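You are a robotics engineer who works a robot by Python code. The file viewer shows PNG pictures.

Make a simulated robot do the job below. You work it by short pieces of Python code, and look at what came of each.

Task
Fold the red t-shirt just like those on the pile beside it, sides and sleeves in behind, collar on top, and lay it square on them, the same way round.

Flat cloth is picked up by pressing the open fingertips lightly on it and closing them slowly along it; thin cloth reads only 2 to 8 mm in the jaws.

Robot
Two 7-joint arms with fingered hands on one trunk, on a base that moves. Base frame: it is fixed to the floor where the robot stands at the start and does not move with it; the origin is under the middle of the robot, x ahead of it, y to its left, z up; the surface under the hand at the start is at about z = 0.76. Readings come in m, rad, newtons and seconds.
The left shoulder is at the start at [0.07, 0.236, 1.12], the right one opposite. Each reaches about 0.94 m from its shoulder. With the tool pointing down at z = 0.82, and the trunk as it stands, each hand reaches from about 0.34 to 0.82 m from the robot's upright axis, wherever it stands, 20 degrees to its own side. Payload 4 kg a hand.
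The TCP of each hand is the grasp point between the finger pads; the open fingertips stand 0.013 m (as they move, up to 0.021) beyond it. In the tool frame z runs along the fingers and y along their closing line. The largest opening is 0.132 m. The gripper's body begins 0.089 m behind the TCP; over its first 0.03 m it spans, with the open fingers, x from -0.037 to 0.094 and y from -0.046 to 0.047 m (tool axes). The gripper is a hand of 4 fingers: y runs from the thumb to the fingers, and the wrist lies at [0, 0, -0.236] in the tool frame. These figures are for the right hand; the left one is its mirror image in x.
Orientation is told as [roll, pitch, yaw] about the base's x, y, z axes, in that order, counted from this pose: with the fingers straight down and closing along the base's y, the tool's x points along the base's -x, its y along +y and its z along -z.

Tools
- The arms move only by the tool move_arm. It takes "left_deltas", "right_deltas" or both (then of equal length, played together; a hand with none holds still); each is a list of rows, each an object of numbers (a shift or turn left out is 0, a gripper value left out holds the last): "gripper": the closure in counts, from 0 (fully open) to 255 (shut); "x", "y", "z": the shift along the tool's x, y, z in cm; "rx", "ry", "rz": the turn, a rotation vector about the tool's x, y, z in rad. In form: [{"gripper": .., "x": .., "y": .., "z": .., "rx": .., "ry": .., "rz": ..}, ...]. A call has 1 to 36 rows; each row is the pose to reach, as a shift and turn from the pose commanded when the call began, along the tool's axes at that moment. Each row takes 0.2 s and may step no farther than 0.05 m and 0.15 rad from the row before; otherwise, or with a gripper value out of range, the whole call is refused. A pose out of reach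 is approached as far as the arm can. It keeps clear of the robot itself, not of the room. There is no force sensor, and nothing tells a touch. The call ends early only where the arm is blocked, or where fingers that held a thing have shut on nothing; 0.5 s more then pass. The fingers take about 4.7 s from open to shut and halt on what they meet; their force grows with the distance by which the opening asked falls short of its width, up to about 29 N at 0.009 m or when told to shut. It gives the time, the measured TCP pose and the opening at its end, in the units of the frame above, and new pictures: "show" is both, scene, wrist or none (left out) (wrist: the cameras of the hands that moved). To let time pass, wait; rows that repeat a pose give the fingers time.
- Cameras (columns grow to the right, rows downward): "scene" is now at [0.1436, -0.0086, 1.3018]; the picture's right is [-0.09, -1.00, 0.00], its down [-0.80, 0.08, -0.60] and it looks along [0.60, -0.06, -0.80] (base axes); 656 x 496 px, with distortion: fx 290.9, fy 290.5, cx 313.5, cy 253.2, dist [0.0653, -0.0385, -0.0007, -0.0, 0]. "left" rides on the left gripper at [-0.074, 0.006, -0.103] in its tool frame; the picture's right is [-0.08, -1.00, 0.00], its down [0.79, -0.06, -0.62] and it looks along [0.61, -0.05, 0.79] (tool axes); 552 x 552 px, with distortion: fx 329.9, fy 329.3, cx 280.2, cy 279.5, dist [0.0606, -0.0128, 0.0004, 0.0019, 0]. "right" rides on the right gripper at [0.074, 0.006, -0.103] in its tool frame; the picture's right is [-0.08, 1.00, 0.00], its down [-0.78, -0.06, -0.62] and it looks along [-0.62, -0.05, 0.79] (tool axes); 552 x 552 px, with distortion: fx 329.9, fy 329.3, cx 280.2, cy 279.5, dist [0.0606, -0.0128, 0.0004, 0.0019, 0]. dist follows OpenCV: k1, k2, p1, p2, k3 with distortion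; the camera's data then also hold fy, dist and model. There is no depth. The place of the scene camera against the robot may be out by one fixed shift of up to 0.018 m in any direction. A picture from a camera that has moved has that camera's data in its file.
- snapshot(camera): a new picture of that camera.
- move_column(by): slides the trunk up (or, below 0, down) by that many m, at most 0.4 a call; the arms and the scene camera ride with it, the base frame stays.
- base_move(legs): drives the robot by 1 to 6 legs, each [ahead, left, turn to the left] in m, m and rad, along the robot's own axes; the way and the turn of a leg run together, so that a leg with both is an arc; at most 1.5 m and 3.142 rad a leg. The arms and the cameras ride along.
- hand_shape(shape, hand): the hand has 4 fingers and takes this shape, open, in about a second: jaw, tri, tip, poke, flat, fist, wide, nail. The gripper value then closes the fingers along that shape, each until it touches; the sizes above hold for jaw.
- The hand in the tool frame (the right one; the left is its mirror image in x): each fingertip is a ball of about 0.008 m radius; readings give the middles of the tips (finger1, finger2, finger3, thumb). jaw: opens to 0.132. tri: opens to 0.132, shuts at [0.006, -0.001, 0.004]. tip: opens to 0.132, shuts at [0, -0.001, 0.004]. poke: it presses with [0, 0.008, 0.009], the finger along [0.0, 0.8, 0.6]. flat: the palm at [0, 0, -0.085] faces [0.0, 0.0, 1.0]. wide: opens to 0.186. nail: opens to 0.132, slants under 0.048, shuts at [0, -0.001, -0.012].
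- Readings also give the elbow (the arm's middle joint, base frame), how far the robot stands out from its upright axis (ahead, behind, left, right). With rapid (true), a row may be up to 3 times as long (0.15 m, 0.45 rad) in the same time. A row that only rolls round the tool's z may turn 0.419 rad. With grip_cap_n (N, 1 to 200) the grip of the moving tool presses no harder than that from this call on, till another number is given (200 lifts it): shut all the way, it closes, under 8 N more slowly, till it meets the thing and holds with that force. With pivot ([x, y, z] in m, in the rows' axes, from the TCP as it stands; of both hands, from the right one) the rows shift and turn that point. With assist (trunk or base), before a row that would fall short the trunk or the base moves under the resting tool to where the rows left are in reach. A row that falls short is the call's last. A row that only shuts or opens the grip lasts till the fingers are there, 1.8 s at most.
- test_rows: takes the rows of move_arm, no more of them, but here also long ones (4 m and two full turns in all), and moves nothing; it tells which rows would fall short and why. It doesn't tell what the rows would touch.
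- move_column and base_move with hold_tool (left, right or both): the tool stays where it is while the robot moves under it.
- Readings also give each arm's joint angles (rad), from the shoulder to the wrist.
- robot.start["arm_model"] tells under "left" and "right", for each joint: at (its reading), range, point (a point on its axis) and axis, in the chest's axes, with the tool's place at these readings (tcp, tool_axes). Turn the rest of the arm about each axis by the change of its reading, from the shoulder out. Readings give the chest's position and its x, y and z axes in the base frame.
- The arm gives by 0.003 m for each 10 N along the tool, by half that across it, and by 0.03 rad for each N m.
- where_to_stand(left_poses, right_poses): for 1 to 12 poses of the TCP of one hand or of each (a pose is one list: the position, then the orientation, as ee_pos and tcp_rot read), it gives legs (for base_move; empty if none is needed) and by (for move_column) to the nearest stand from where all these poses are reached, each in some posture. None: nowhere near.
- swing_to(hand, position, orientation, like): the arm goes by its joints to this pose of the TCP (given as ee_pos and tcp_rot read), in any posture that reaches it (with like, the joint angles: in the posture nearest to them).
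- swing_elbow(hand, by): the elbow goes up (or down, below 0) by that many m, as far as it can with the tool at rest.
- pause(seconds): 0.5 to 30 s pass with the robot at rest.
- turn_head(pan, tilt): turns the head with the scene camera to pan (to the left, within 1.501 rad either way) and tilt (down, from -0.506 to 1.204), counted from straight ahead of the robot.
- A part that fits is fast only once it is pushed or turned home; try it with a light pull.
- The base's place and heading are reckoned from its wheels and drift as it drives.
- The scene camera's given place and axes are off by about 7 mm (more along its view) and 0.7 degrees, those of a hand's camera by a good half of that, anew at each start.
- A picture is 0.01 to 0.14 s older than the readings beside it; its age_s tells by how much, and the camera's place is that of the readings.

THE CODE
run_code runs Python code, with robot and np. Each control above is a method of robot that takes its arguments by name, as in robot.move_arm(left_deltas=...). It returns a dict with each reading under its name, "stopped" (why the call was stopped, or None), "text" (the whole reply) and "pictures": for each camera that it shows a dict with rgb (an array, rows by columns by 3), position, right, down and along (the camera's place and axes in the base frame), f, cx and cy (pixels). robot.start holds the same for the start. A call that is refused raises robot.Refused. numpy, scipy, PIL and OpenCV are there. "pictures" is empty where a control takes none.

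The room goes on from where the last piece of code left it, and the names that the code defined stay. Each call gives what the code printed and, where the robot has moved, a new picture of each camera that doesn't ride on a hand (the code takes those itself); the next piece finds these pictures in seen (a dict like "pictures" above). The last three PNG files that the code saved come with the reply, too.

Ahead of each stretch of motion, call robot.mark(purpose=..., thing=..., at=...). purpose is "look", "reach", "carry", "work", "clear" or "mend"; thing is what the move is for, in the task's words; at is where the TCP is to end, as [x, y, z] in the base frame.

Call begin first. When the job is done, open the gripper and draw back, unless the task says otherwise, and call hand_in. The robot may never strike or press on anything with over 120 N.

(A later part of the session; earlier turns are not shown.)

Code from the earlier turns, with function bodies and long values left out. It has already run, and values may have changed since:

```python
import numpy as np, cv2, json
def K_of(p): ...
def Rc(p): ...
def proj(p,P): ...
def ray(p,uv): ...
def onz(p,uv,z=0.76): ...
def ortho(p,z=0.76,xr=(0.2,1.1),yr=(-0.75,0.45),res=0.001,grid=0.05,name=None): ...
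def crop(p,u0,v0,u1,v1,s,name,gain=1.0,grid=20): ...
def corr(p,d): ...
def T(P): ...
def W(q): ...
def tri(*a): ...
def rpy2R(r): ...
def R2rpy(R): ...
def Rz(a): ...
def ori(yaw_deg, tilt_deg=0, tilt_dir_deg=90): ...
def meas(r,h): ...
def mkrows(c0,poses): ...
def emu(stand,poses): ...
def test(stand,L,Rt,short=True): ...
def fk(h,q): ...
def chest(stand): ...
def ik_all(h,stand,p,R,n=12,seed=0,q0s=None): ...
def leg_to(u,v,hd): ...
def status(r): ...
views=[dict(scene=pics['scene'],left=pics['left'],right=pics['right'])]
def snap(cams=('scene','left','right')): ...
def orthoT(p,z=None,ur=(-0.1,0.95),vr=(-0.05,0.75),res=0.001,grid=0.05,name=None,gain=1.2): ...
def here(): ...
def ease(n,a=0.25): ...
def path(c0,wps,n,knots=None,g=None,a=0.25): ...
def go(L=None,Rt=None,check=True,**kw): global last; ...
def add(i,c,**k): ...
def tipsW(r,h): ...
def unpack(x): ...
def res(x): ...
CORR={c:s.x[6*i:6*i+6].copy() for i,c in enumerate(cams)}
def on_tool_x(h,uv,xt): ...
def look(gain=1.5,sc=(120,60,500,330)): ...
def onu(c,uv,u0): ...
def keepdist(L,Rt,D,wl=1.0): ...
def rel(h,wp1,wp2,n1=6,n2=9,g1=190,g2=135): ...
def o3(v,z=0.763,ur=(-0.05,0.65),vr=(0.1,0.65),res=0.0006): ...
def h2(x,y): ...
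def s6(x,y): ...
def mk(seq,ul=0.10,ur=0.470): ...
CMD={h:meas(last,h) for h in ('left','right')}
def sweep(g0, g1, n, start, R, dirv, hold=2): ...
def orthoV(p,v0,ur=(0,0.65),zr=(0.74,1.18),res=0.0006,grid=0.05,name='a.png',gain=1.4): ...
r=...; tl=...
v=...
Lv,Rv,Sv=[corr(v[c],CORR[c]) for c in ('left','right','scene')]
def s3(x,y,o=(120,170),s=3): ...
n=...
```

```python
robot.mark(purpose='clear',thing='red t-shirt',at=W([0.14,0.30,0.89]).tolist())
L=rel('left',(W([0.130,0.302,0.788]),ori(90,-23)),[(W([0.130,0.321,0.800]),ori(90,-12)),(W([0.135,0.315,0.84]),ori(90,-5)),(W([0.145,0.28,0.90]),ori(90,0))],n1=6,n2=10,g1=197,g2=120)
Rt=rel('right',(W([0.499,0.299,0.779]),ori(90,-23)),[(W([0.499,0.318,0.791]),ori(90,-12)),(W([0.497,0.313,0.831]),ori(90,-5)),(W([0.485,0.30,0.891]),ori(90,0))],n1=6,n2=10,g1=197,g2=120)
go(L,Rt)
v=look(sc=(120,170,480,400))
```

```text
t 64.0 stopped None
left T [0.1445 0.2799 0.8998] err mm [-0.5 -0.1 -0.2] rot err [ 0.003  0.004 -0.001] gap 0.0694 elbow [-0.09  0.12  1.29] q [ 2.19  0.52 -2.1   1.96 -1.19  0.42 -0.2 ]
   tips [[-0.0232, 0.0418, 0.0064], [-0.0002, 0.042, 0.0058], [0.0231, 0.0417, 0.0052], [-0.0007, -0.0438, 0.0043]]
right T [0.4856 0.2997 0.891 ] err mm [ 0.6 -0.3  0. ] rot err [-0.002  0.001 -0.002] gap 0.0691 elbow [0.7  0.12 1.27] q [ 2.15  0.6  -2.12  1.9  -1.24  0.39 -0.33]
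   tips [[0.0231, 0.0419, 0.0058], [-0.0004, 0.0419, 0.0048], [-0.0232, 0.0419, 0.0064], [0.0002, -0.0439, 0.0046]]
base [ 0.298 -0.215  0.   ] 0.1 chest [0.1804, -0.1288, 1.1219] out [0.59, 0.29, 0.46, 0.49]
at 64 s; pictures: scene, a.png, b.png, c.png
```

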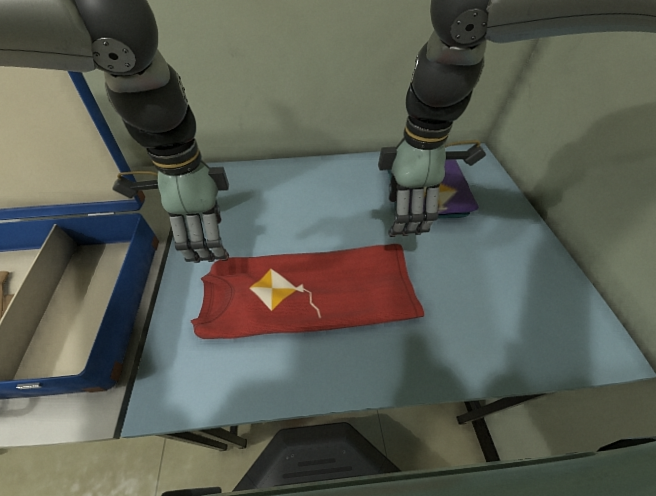

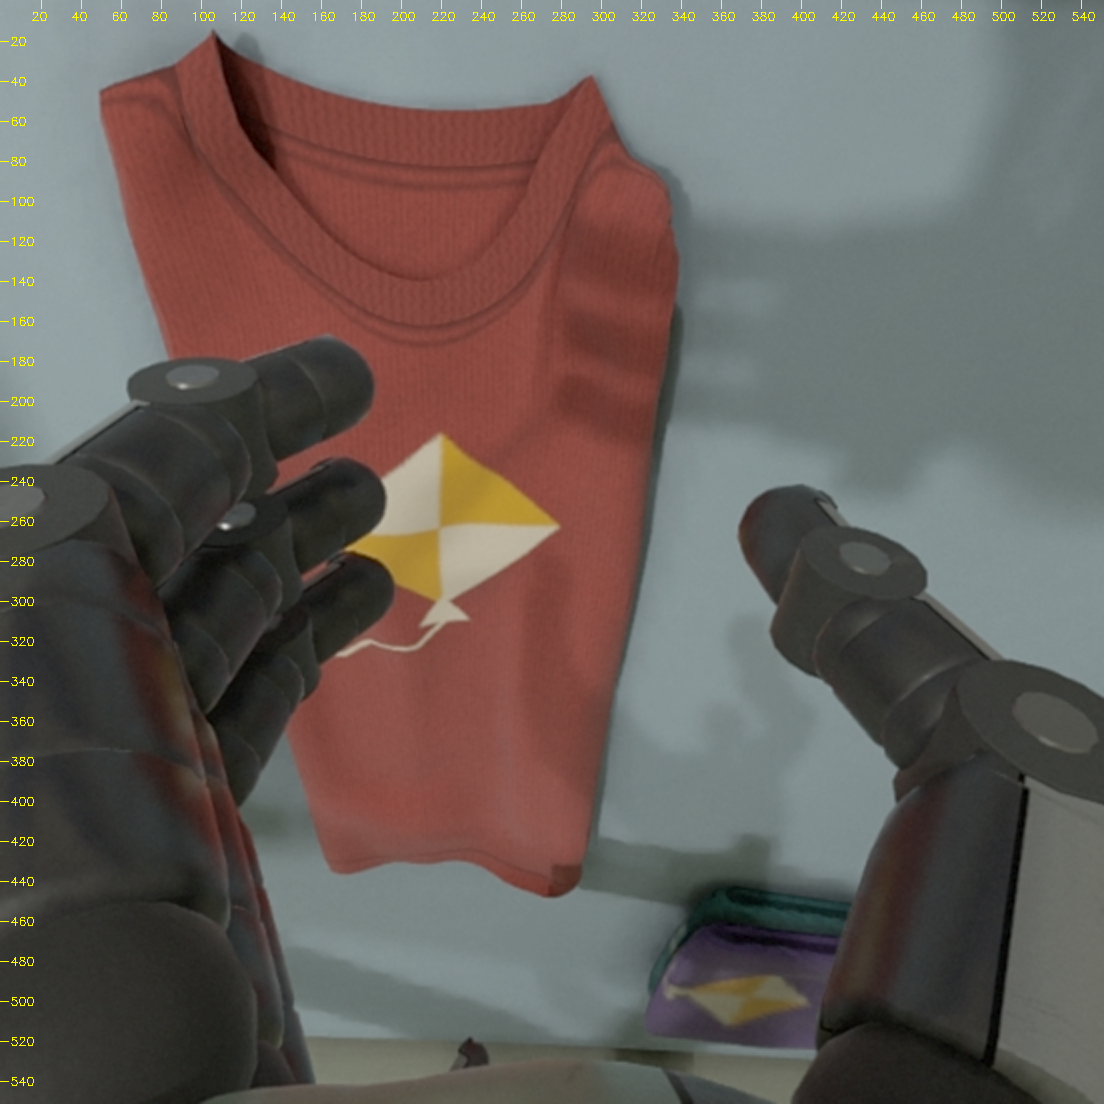

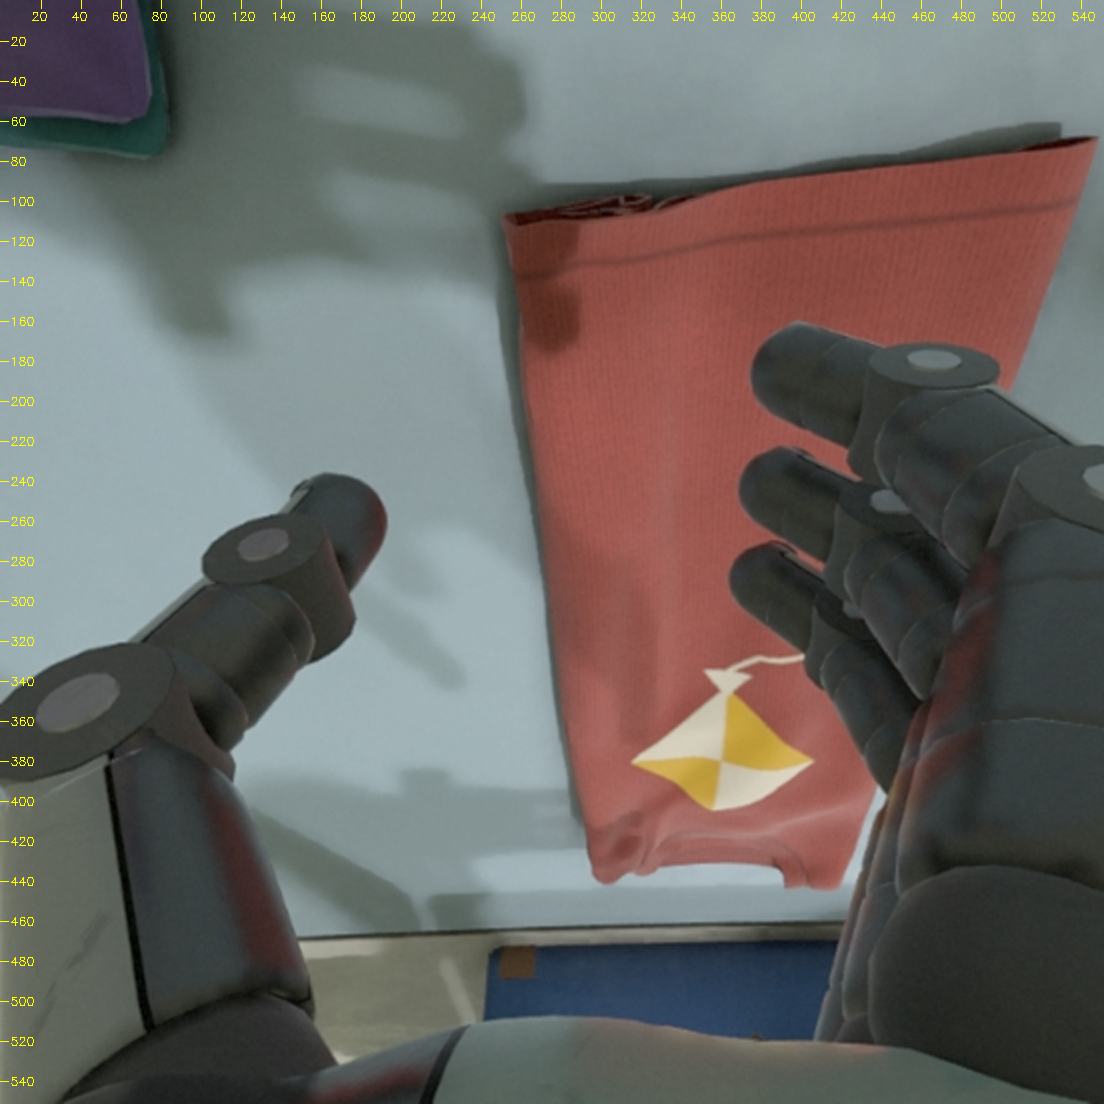

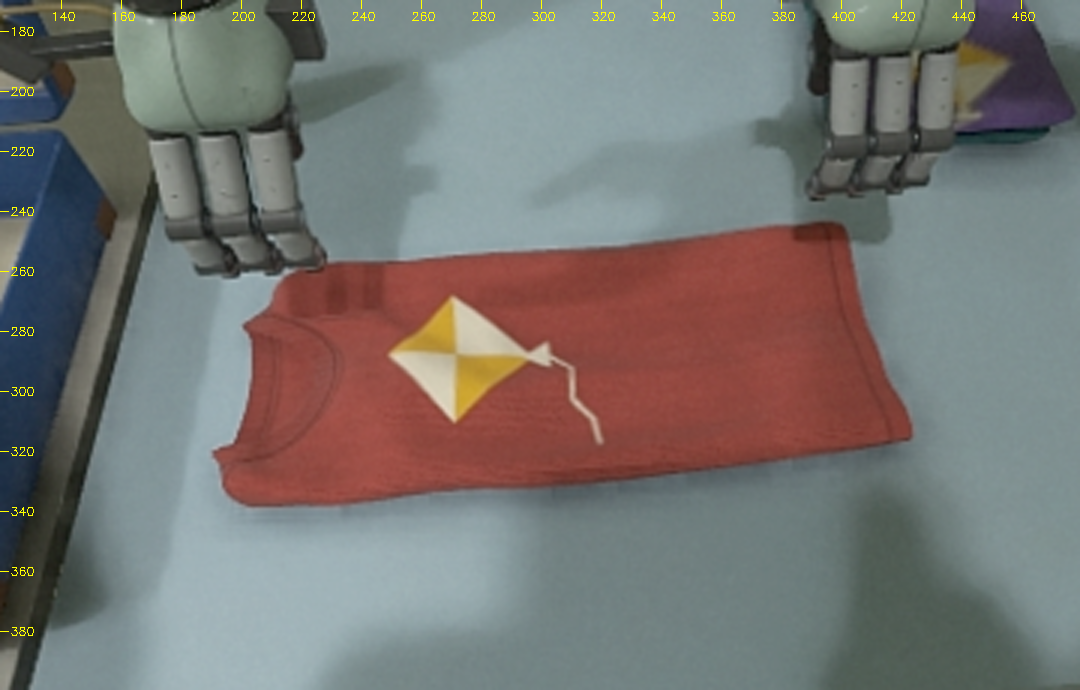

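```python
Lv,Rv,Sv=[corr(v[c],CORR[c]) for c in ('left','right','scene')]
for n,a in dict(kC=[(Lv,h2(440,527)),(Rv,h2(722,762)),(Sv,s3(456,354))],kF=[(Lv,h2(561,526)),(Rv,h2(630,762)),(Sv,s3(453,296))],kN=[(Rv,h2(815,761)),(Sv,s3(455,423))],knot=[(Lv,h2(442,602)),(Rv,h2(729,690)),(Sv,s3(527,356))],
   colN=[(Lv,h2(212,30)),(Rv,h2(786,889)),(Sv,s3(212,451))],colF=[(Lv,h2(592,75)),(Sv,s3(243,326))],hemN=[(Rv,h2(1098,138)),(Sv,s3(912,436)),(Lv,h2(333,871))],hemF=[(Rv,h2(507,221)),(Sv,s3(843,224)),(Lv,h2(572,892))]).items():
    X,e=tri(*a); print(n,T(X),e)
orthoT(Sv,z=0.772,ur=(0,0.65),vr=(0.05,0.45),res=0.0006,name='c.png',gain=1.5)
# pile: pick from an earlier unhidden scene picture and this left picture
for i,w in enumerate(views): print(i,list(w), T(w['scene']['position']) if 'scene' in w else None)
crop(views[-4]['scene'],375,140,495,230,9,'a.png',1.6)
crop(v['left'],315,435,425,535,9,'b.png',1.8)
```

```text
kC [0.2329 0.233  0.7782] [np.float64(0.9), np.float64(0.7), np.float64(0.2)]
kF [0.231  0.2833 0.7739] [np.float64(0.2), np.float64(0.2), np.float64(0.1)]
kN [0.232  0.1819 0.7801] [np.float64(0.3), np.float64(0.2)]
knot [0.2815 0.2307 0.7692] [np.float64(0.6), np.float64(1.4), np.float64(0.5)]
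colN [0.0804 0.1808 0.7772] [np.float64(1.6), np.float64(0.6), np.float64(0.2)]
colF [0.0818 0.2814 0.7621] [np.float64(0.3), np.float64(0.1)]
hemN [0.5202 0.1482 0.7751] [np.float64(3.4), np.float64(1.2), np.float64(2.6)]
hemF [0.519  0.3118 0.783 ] [np.float64(3.7), np.float64(0.8), np.float64(0.6)]
0 ['scene', 'left', 'right'] [ 0.1705 -0.2106  1.3018]
1 ['scene', 'left', 'right'] [ 0.2694 -0.2178  1.3018]
2 ['scene', 'left', 'right'] [ 0.2694 -0.2163  1.3014]
3 ['scene', 'left', 'right'] [ 0.2696 -0.218   1.3024]
4 ['scene', 'left', 'right'] [ 0.2695 -0.2166  1.3022]
5 ['right'] None
6 ['scene', 'left', 'right'] [ 0.2695 -0.2172  1.3023]
7 ['scene', 'left', 'right'] [ 0.2695 -0.2161  1.3021]
8 ['scene', 'left', 'right'] [ 0.2701 -0.2157  1.302 ]
9 ['scene', 'left', 'right'] [ 0.2695 -0.217   1.3031]
10 ['scene', 'left', 'right'] [ 0.2696 -0.2166  1.3029]
11 ['scene', 'left', 'right'] [ 0.304  -0.0661  1.303 ]
12 ['scene', 'left', 'right'] [ 0.3039 -0.0668  1.3039]
13 ['scene', 'left', 'right'] [ 0.304  -0.066   1.3026]
14 ['scene', 'left', 'right'] [ 0.3041 -0.0671  1.3034]
15 ['scene', 'left', 'right'] [ 0.3041 -0.0677  1.3035]
16 ['scene', 'left', 'right'] [ 0.3042 -0.0654  1.3026]
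17 ['scene', 'left', 'right'] [ 0.3042 -0.0666  1.3035]
at 64 s; pictures: c.png, a.png, b.png
```

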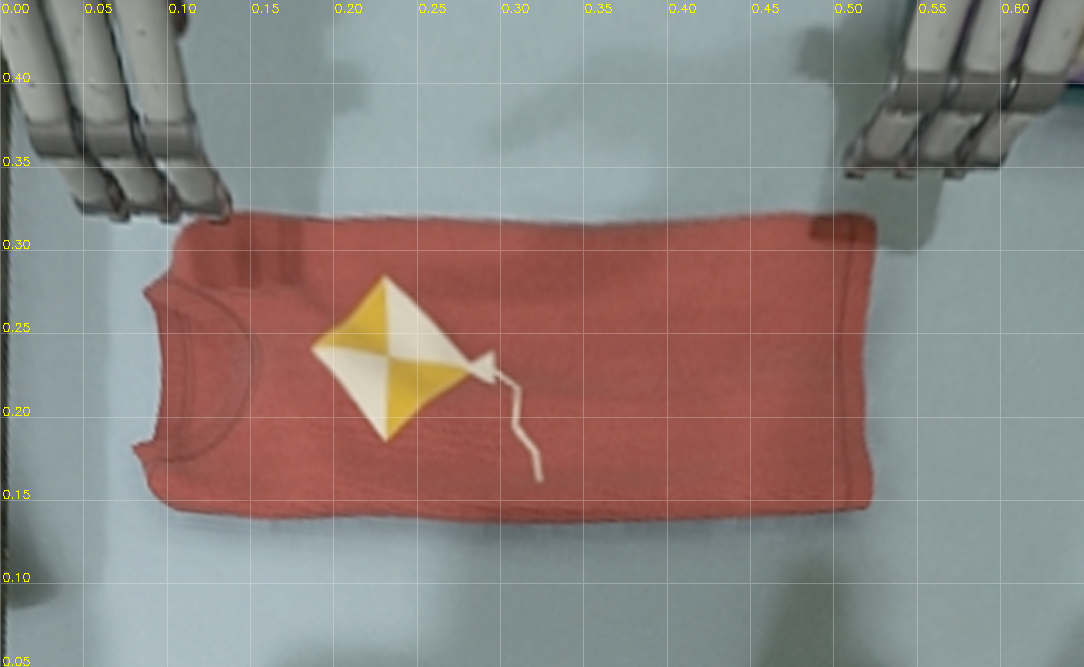

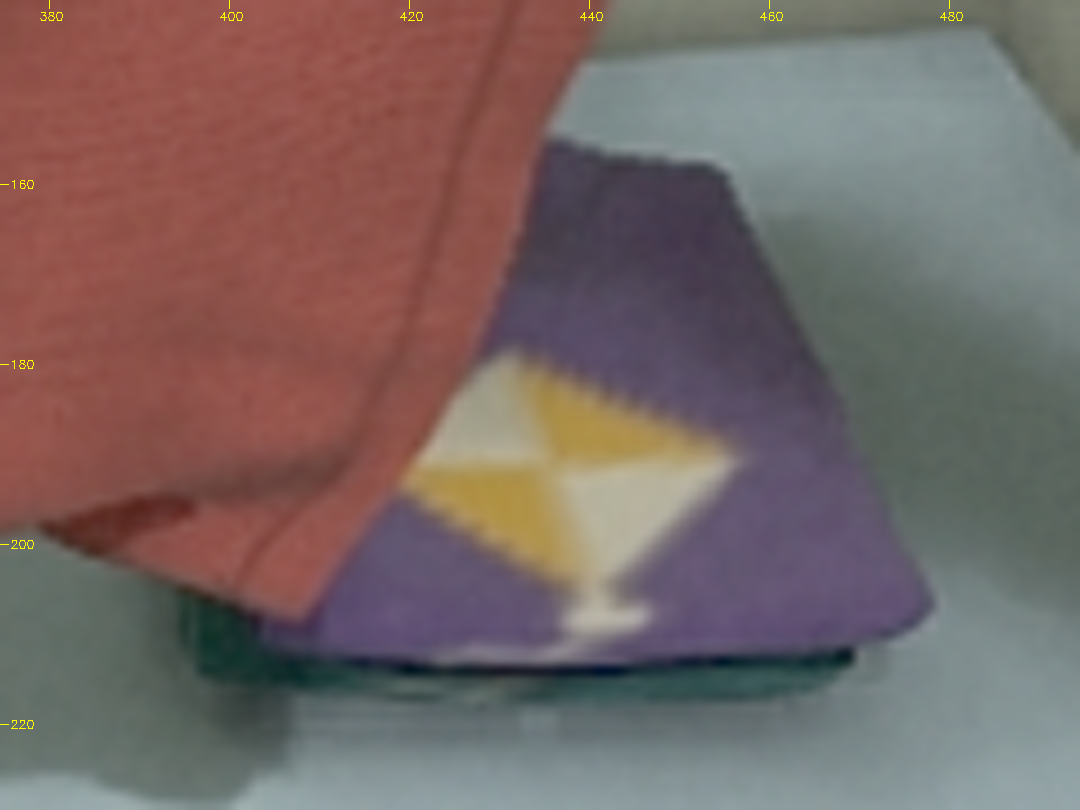

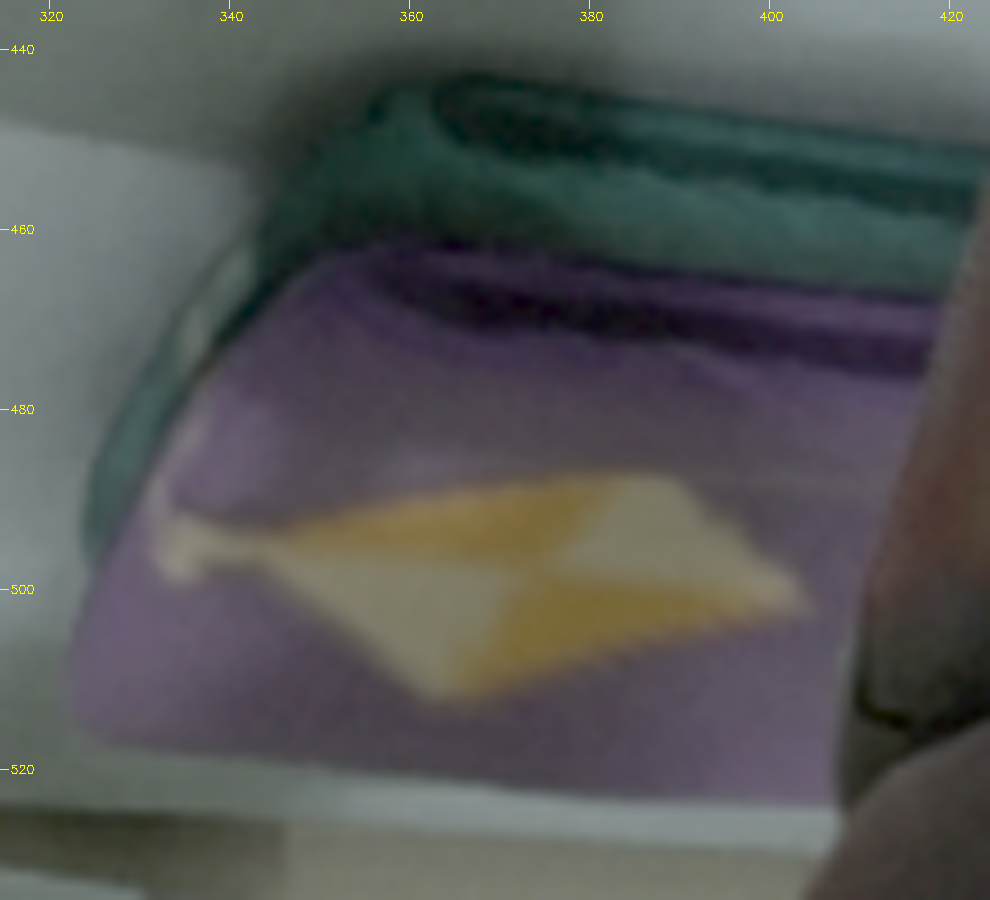

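```python
S14=corr(views[14]['scene'],CORR['scene']); R1=corr(views[1]['right'],CORR['right']); R0c=corr(views[0]['right'],CORR['right'])
for n,a in dict(kC=[(S14,(435.2,190.5)),(Lv,(374.7,497)),(R0c,(254,380.7))],kR=[(S14,(456.5,190)),(Lv,(364.5,513)),(R0c,(229.3,386.2))],kT=[(S14,(431.5,178)),(Lv,(405,501.5)),(R0c,(261,395.3))],kB=[(S14,(440.3,206)),(Lv,(343,495)),(R0c,(247.5,364.5))]).items():
    X,e=tri(*a); print(n,T(X),e)
orthoT(R1,z=0.802,ur=(0.48,0.82),vr=(0.32,0.68),res=0.0004,name='a.png',gain=1.7,grid=0.02)
orthoT(corr(views[15]['scene'],CORR['scene']),z=0.802,ur=(0.48,0.82),vr=(0.32,0.68),res=0.0004,name='b.png',gain=1.7,grid=0.02)
orthoT(S14,z=0.802,ur=(0.48,0.82),vr=(0.32,0.68),res=0.0004,name='c.png',gain=1.7,grid=0.02)
```

```text
kC [0.653  0.4619 0.7867] [np.float64(1.9), np.float64(0.8), np.float64(1.9)]
kR [0.7025 0.4548 0.7911] [np.float64(1.6), np.float64(0.5), np.float64(1.7)]
kT [0.6588 0.5099 0.7877] [np.float64(1.4), np.float64(0.5), np.float64(1.4)]
kB [0.6449 0.4091 0.7884] [np.float64(0.9), np.float64(0.9), np.float64(1.2)]
at 64 s; pictures: a.png, b.png, c.png
```

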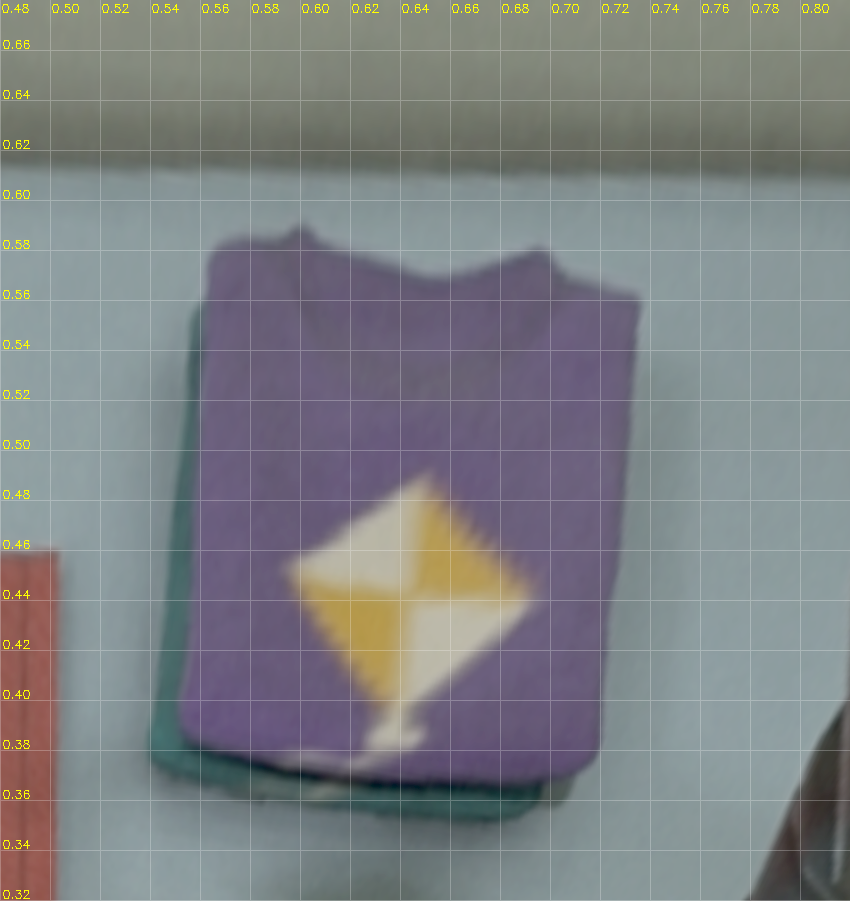

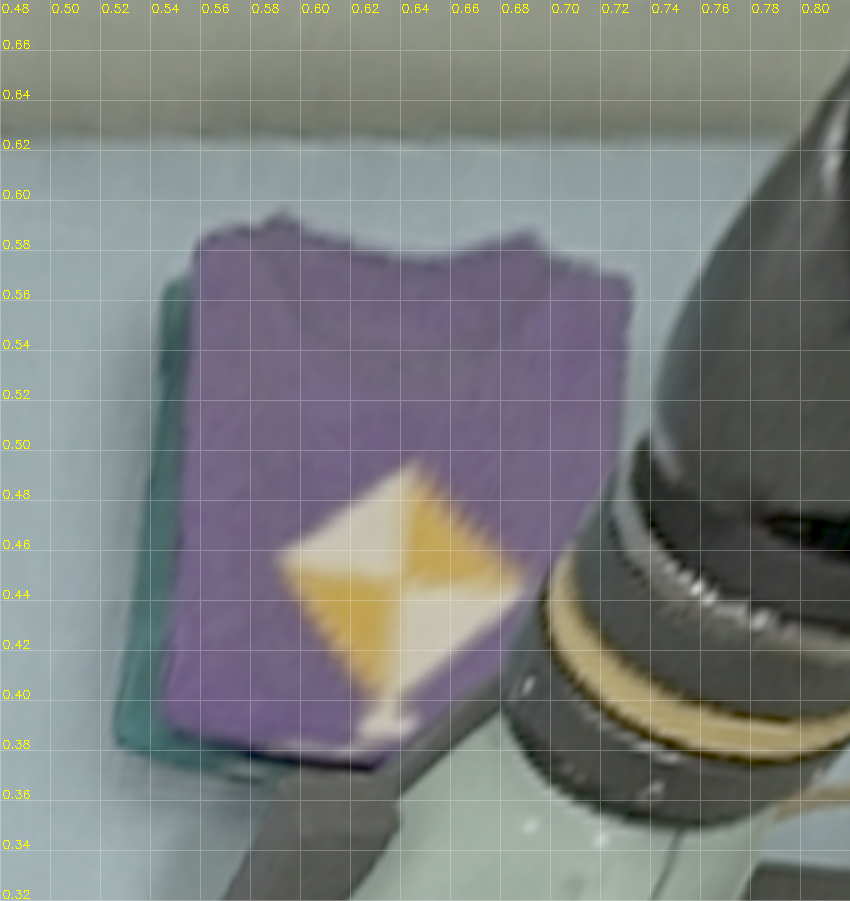

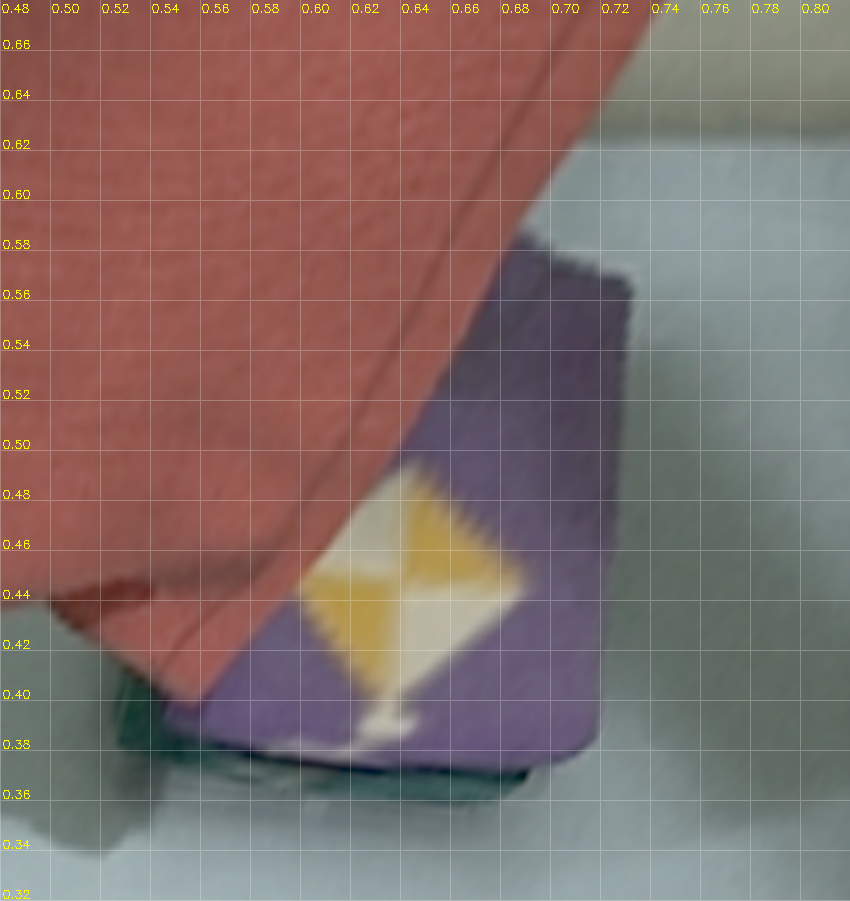

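```python
UM=0.309; VN,VFa=0.162,0.293
def O3(yaw,t=0,d=0): return ori(yaw,t,d)
Lq=[(W([0.22,0.19,0.87]),O3(135),None),(W([UM,VN,0.83]),O3(180),None),(W([UM,VN,0.777]),O3(180,1),None),(W([UM-0.034,VN,0.777]),O3(180,1),None),(W([0.2,VN,0.88]),O3(180),None),(W([0.125,VN,0.98]),O3(180),None),(W([0.16,VN,1.04]),O3(180),None)]
Rq=[(W([0.40,0.31,0.87]),O3(135),None),(W([UM,VFa,0.82]),O3(180),None),(W([UM,VFa,0.768]),O3(180,1),None),(W([UM-0.034,VFa,0.768]),O3(180,1),None),(W([0.2,VFa,0.87]),O3(180),None),(W([0.125,VFa,0.97]),O3(180),None),(W([0.16,VFa,1.03]),O3(180),None)]
r=test(here(),Lq,Rq,short=False)
PA=np.radians(-4.4); pd=np.array([-np.sin(PA),np.cos(PA),0]); pr_=np.array([np.cos(PA),np.sin(PA),0]); PN=np.array([0.640,0.387,0])
def pile_pose(s,z,t,half=0.0655):
    R=ori(90+np.degrees(PA),t,90+np.degrees(PA)); c=PN+s*pd+[0,0,z]
    return (W(c-half*pr_+[0,0,0.0045]),R,None),(W(c+half*pr_-[0,0,0.0045]),R,None)
for t0 in (45,55,65):
  seq=[pile_pose(0.05,1.05,20),pile_pose(0.225,1.03,t0),pile_pose(0.22,1.0,t0),pile_pose(0.12,0.91,(t0+38)/2),pile_pose(0.025,0.825,38),pile_pose(-0.02,0.84,30)]
  for st in [(0.30,-0.215,-25,0),(0.31,-0.19,-25,0),(0.33,-0.19,-25,0)]:
    print(t0,end=' '); test(st,[a for a,b in seq],[b for a,b in seq])
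print('baseboard',T(onz(Sv,[(470,425),(486,452)],0)),T(onz(corr(views[1]['scene'],CORR['scene']),[(434,313),(497,458)],0)),T(onz(corr(views[1]['scene'],CORR['scene']),[(446,311),(510,458)],0.08)))
```

```text
(np.float64(0.2980251405218933), np.float64(-0.21548674159684045), np.float64(0.09894995834795112), 0) left hand would fall short: row 6, 7 (row 6: the arm would meet the other arm; short by 0.02 m and 0.0 rad; another posture of the arm reaches the last pose; with assist the robot looks for a place from which the rows are in reach) | right hand would fall short: row 6 (row 6: the arm would meet the robot's body; short by 0.022 m and 0.0 rad; no clear posture reaches the last pose from here; it does with the base 0.0 m ahead and 0.1 to the left; with assist the robot looks for a place from which the rows are in reach)
45 (0.3, -0.215, -25, 0) left hand would fall short: row 1, 2, 3 (row 1: the arm would meet the other arm; short by 0.009 m and 0.017 rad; another posture  | right hand would fall short: row 2 (row 2: joint 3 at its end (1 is at the shoulder); short by 0.012 m and 0.017 rad; another post
45 (0.31, -0.19, -25, 0) every row is in reach
45 (0.33, -0.19, -25, 0) every row is in reach
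55 (0.3, -0.215, -25, 0) left hand would fall short: row 1 (row 1: the arm would meet the other arm; short by 0.011 m and 0.017 rad; another posture of the
55 (0.31, -0.19, -25, 0) every row is in reach
55 (0.33, -0.19, -25, 0) every row is in reach
65 (0.3, -0.215, -25, 0) left hand would fall short: row 1 (row 1: the arm would meet the other arm; short by 0.011 m and 0.017 rad; another posture of the
65 (0.31, -0.19, -25, 0) every row is in reach
65 (0.33, -0.19, -25, 0) every row is in reach
baseboard [[ 0.8834  0.0137  0.    ]
 [ 0.9054 -0.0727  0.    ]] [[ 0.9017  0.2805  0.    ]
 [ 0.8984 -0.2801  0.    ]] [[ 0.9175  0.2509  0.08  ]
 [ 0.9016 -0.2831  0.08  ]]
at 64 s; pictures: scene
```

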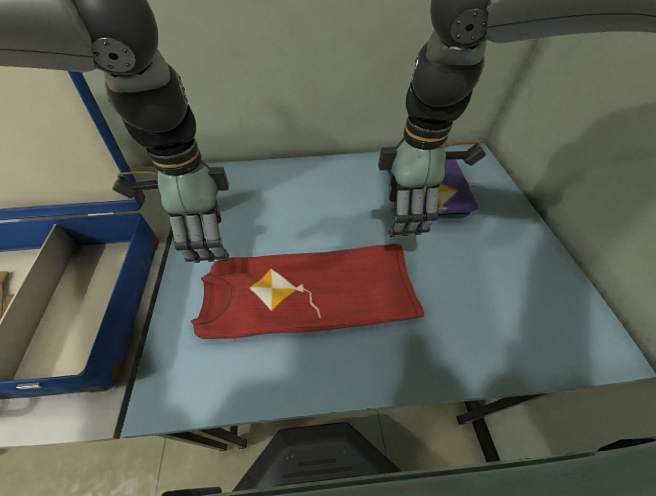

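```python
Lq=[(W([0.225,0.195,0.87]),O3(135),None),(W([UM,VN,0.83]),O3(180),None),(W([UM,VN,0.777]),O3(180,1),None),(W([UM-0.034,VN,0.777]),O3(180,1),None),(W([0.21,VN,0.87]),O3(180,18,180),None),(W([0.12,VN,0.97]),O3(180,35,180),None),(W([0.13,VN,1.04]),O3(180,38,180),None)]
Rq=[(W([0.385,0.315,0.865]),O3(135),None),(W([UM,VFa,0.82]),O3(180),None),(W([UM,VFa,0.768]),O3(180,1),None),(W([UM-0.034,VFa,0.768]),O3(180,1),None),(W([0.21,VFa,0.86]),O3(180,18,180),None),(W([0.12,VFa,0.96]),O3(180,35,180),None),(W([0.13,VFa,1.03]),O3(180,38,180),None)]
r=test(here(),Lq,Rq,short=False)
if 'every row is in reach' in r['text']:
    robot.mark(purpose='reach',thing='red t-shirt, half-fold line',at=W([UM,VN,0.78]).tolist())
    n=24; kn=[0,0.42,0.84,1]
    ZL,ZR=0.7775,0.768
    L=path(CMD['left'],[(W([0.232,0.195,0.865]),O3(135)),(W([UM,VN,0.812]),O3(180,1)),(W([UM,VN,ZL]),O3(180,1))],n,knots=kn,a=0.25)
    Rt=path(CMD['right'],[(W([0.385,0.305,0.856]),O3(135)),(W([UM,VFa,0.803]),O3(180,1)),(W([UM,VFa,ZR]),O3(180,1))],n,knots=kn,a=0.25)
    r=go(L,Rt)
    if r: v=look(sc=(140,170,480,400))
```

```text
(np.float64(0.2980251405218933), np.float64(-0.21548674159684045), np.float64(0.09894995834795112), 0) every row is in reach
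t 69.2 stopped None
left T [0.3089 0.1618 0.7793] err mm [-0.1 -0.2  1.8] rot err [ 0.    -0.002  0.002] gap 0.0698 elbow [0.04 0.2  1.2 ] q [ 1.83  0.13 -1.92  2.06 -1.16  0.08  1.9 ]
   tips [[-0.0232, 0.0418, 0.0064], [-0.0002, 0.042, 0.0058], [0.0231, 0.0417, 0.0052], [0.0002, -0.0451, 0.0038]]
right T [0.3088 0.2933 0.7711] err mm [-0.2  0.3  3.1] rot err [-0.     0.002 -0.001] gap 0.0691 elbow [0.53 0.19 1.24] q [ 1.97  0.06 -2.24  1.69 -0.91  0.33 -1.53]
   tips [[0.0231, 0.0419, 0.0058], [0.0, 0.043, 0.0052], [-0.0233, 0.0433, 0.0048], [0.0002, -0.0439, 0.0046]]
base [ 0.298 -0.215  0.   ] 0.1 chest [0.1795, -0.1287, 1.1207] out [0.61, 0.29, 0.33, 0.31]
at 69 s; pictures: scene, a.png, b.png, c.png
```

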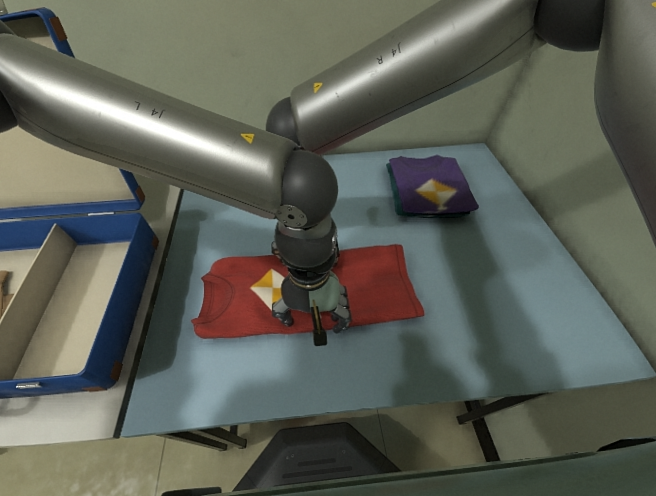

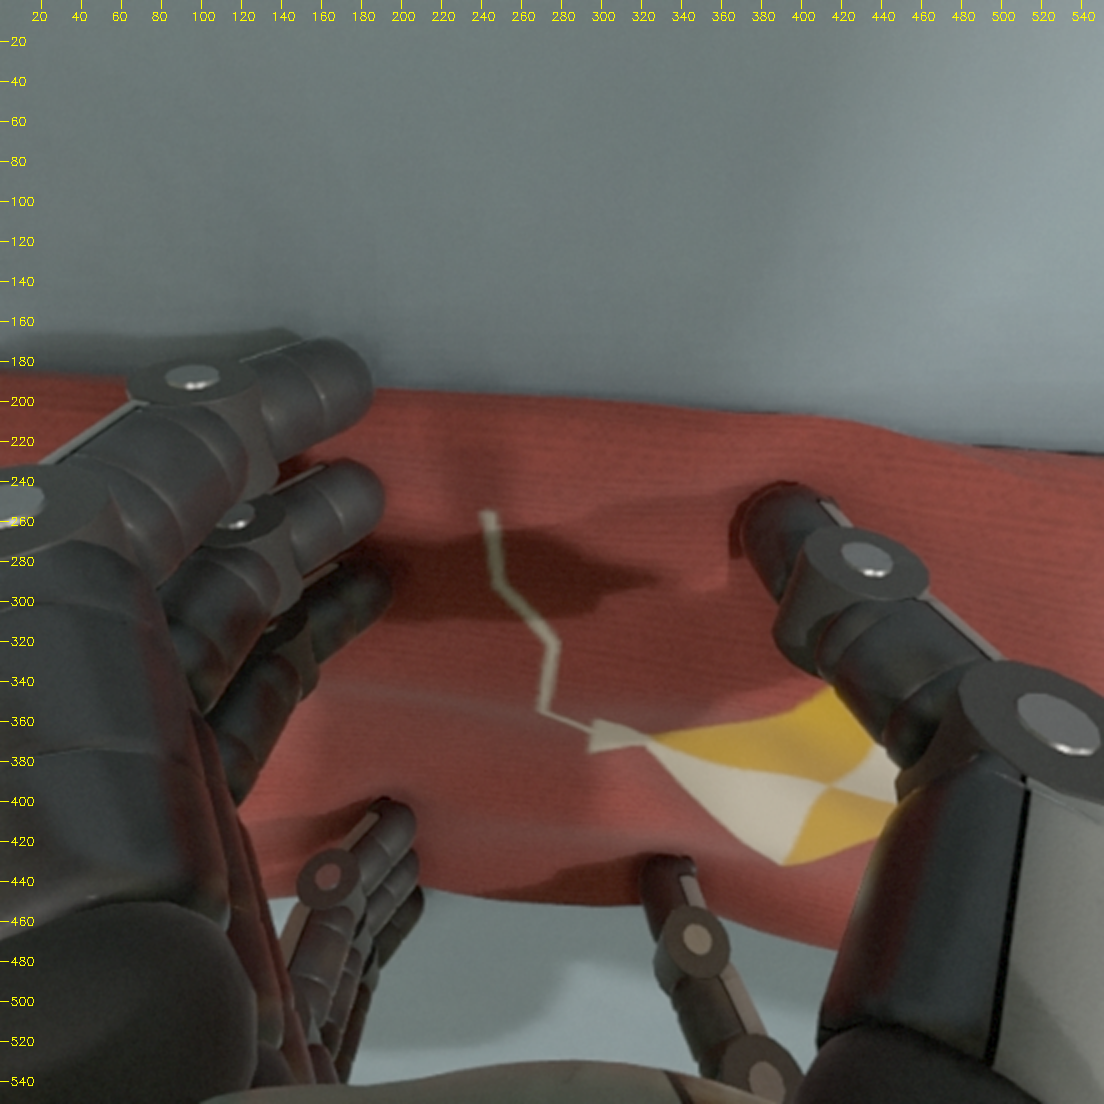

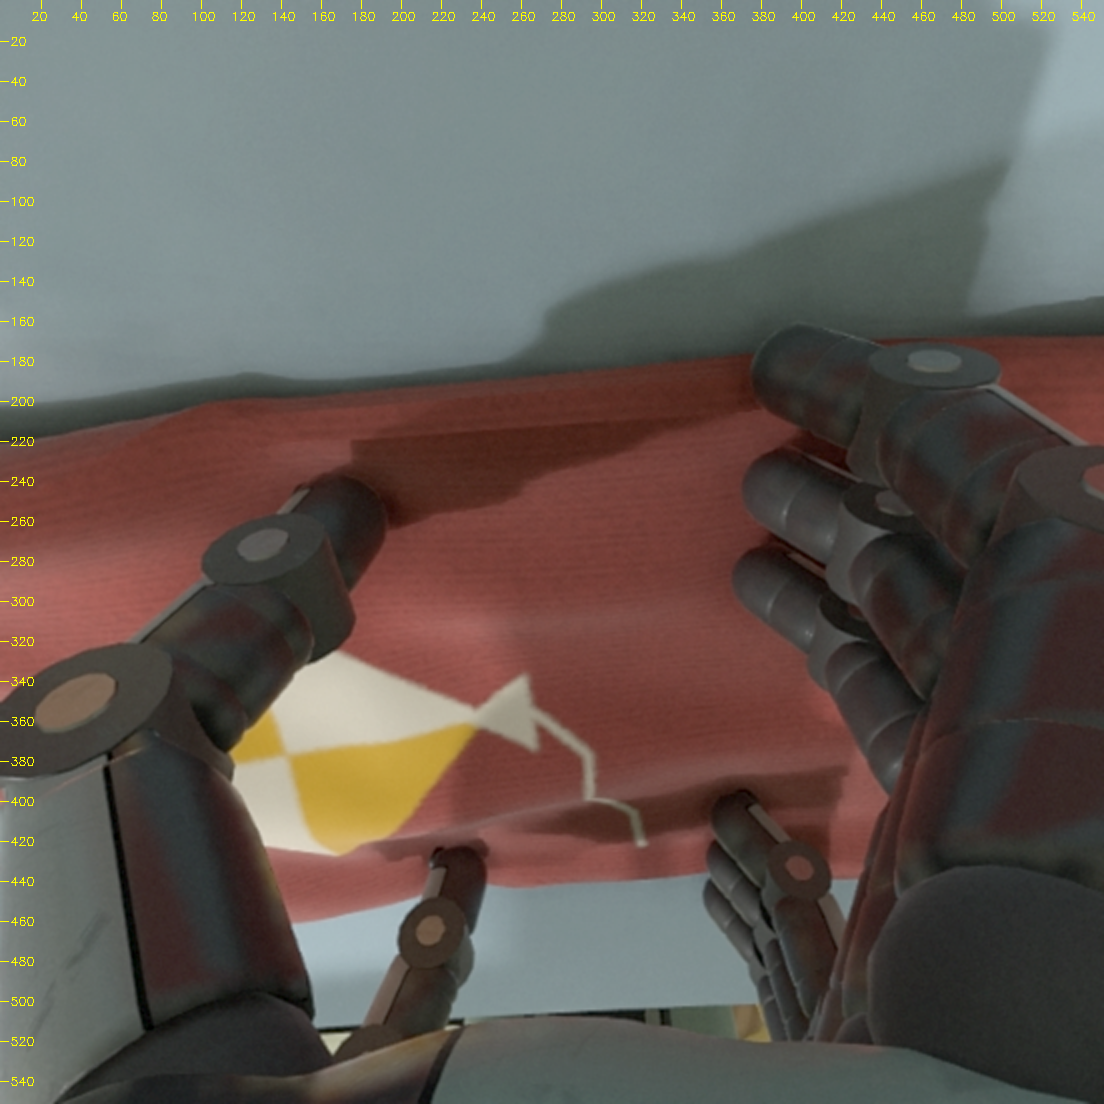

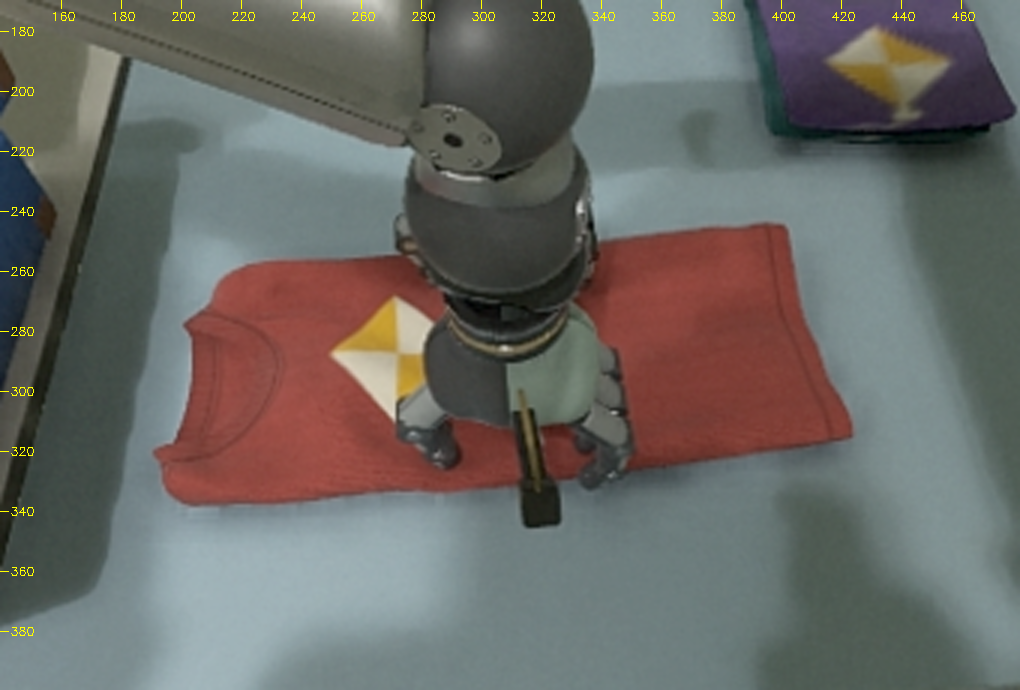

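```python
ZL,ZR=0.7755,0.7673
robot.mark(purpose='work',thing='red t-shirt, pinch the half-fold line',at=W([UM-0.034,VN,0.779]).tolist())
L=[(W([UM,VN,ZL]),O3(180,1),120)]+sweep(120,252,15,[UM,VN,ZL],O3(180,1),[-1,0,0])
Rt=[(W([UM,VFa,ZR]),O3(180,1),120)]+sweep(120,252,15,[UM,VFa,ZR],O3(180,1),[-1,0,0])
go(L,Rt)
v=look(sc=(140,170,480,400))
```

```text
t 73.3 stopped None
left T [0.2761 0.1621 0.7782] err mm [1.3 0.1 2.7] rot err [-0.007 -0.004  0.001] gap 0.0096 elbow [0.01 0.19 1.2 ] q [ 1.84  0.23 -1.94  2.13 -1.15  0.05  1.87]
   tips [[-0.0233, 0.0025, 0.0013], [0.0, 0.0178, 0.0052], [0.0225, 0.0098, 0.0042], [0.0, -0.0041, -0.0014]]
right T [0.2755 0.2935 0.7703] err mm [0.6 0.5 3. ] rot err [-0.007  0.     0.001] gap 0.0128 elbow [0.5  0.19 1.23] q [ 1.95 -0.03 -2.22  1.61 -0.93  0.36 -1.51]
   tips [[0.0227, 0.0047, 0.0009], [-0.0005, 0.0182, 0.0045], [-0.0238, 0.0103, 0.0027], [0.0, -0.0044, -0.0024]]
base [ 0.298 -0.215  0.   ] 0.1 chest [0.1794, -0.1288, 1.1206] out [0.61, 0.29, 0.36, 0.3]
at 74 s; pictures: scene, a.png, b.png, c.png
```

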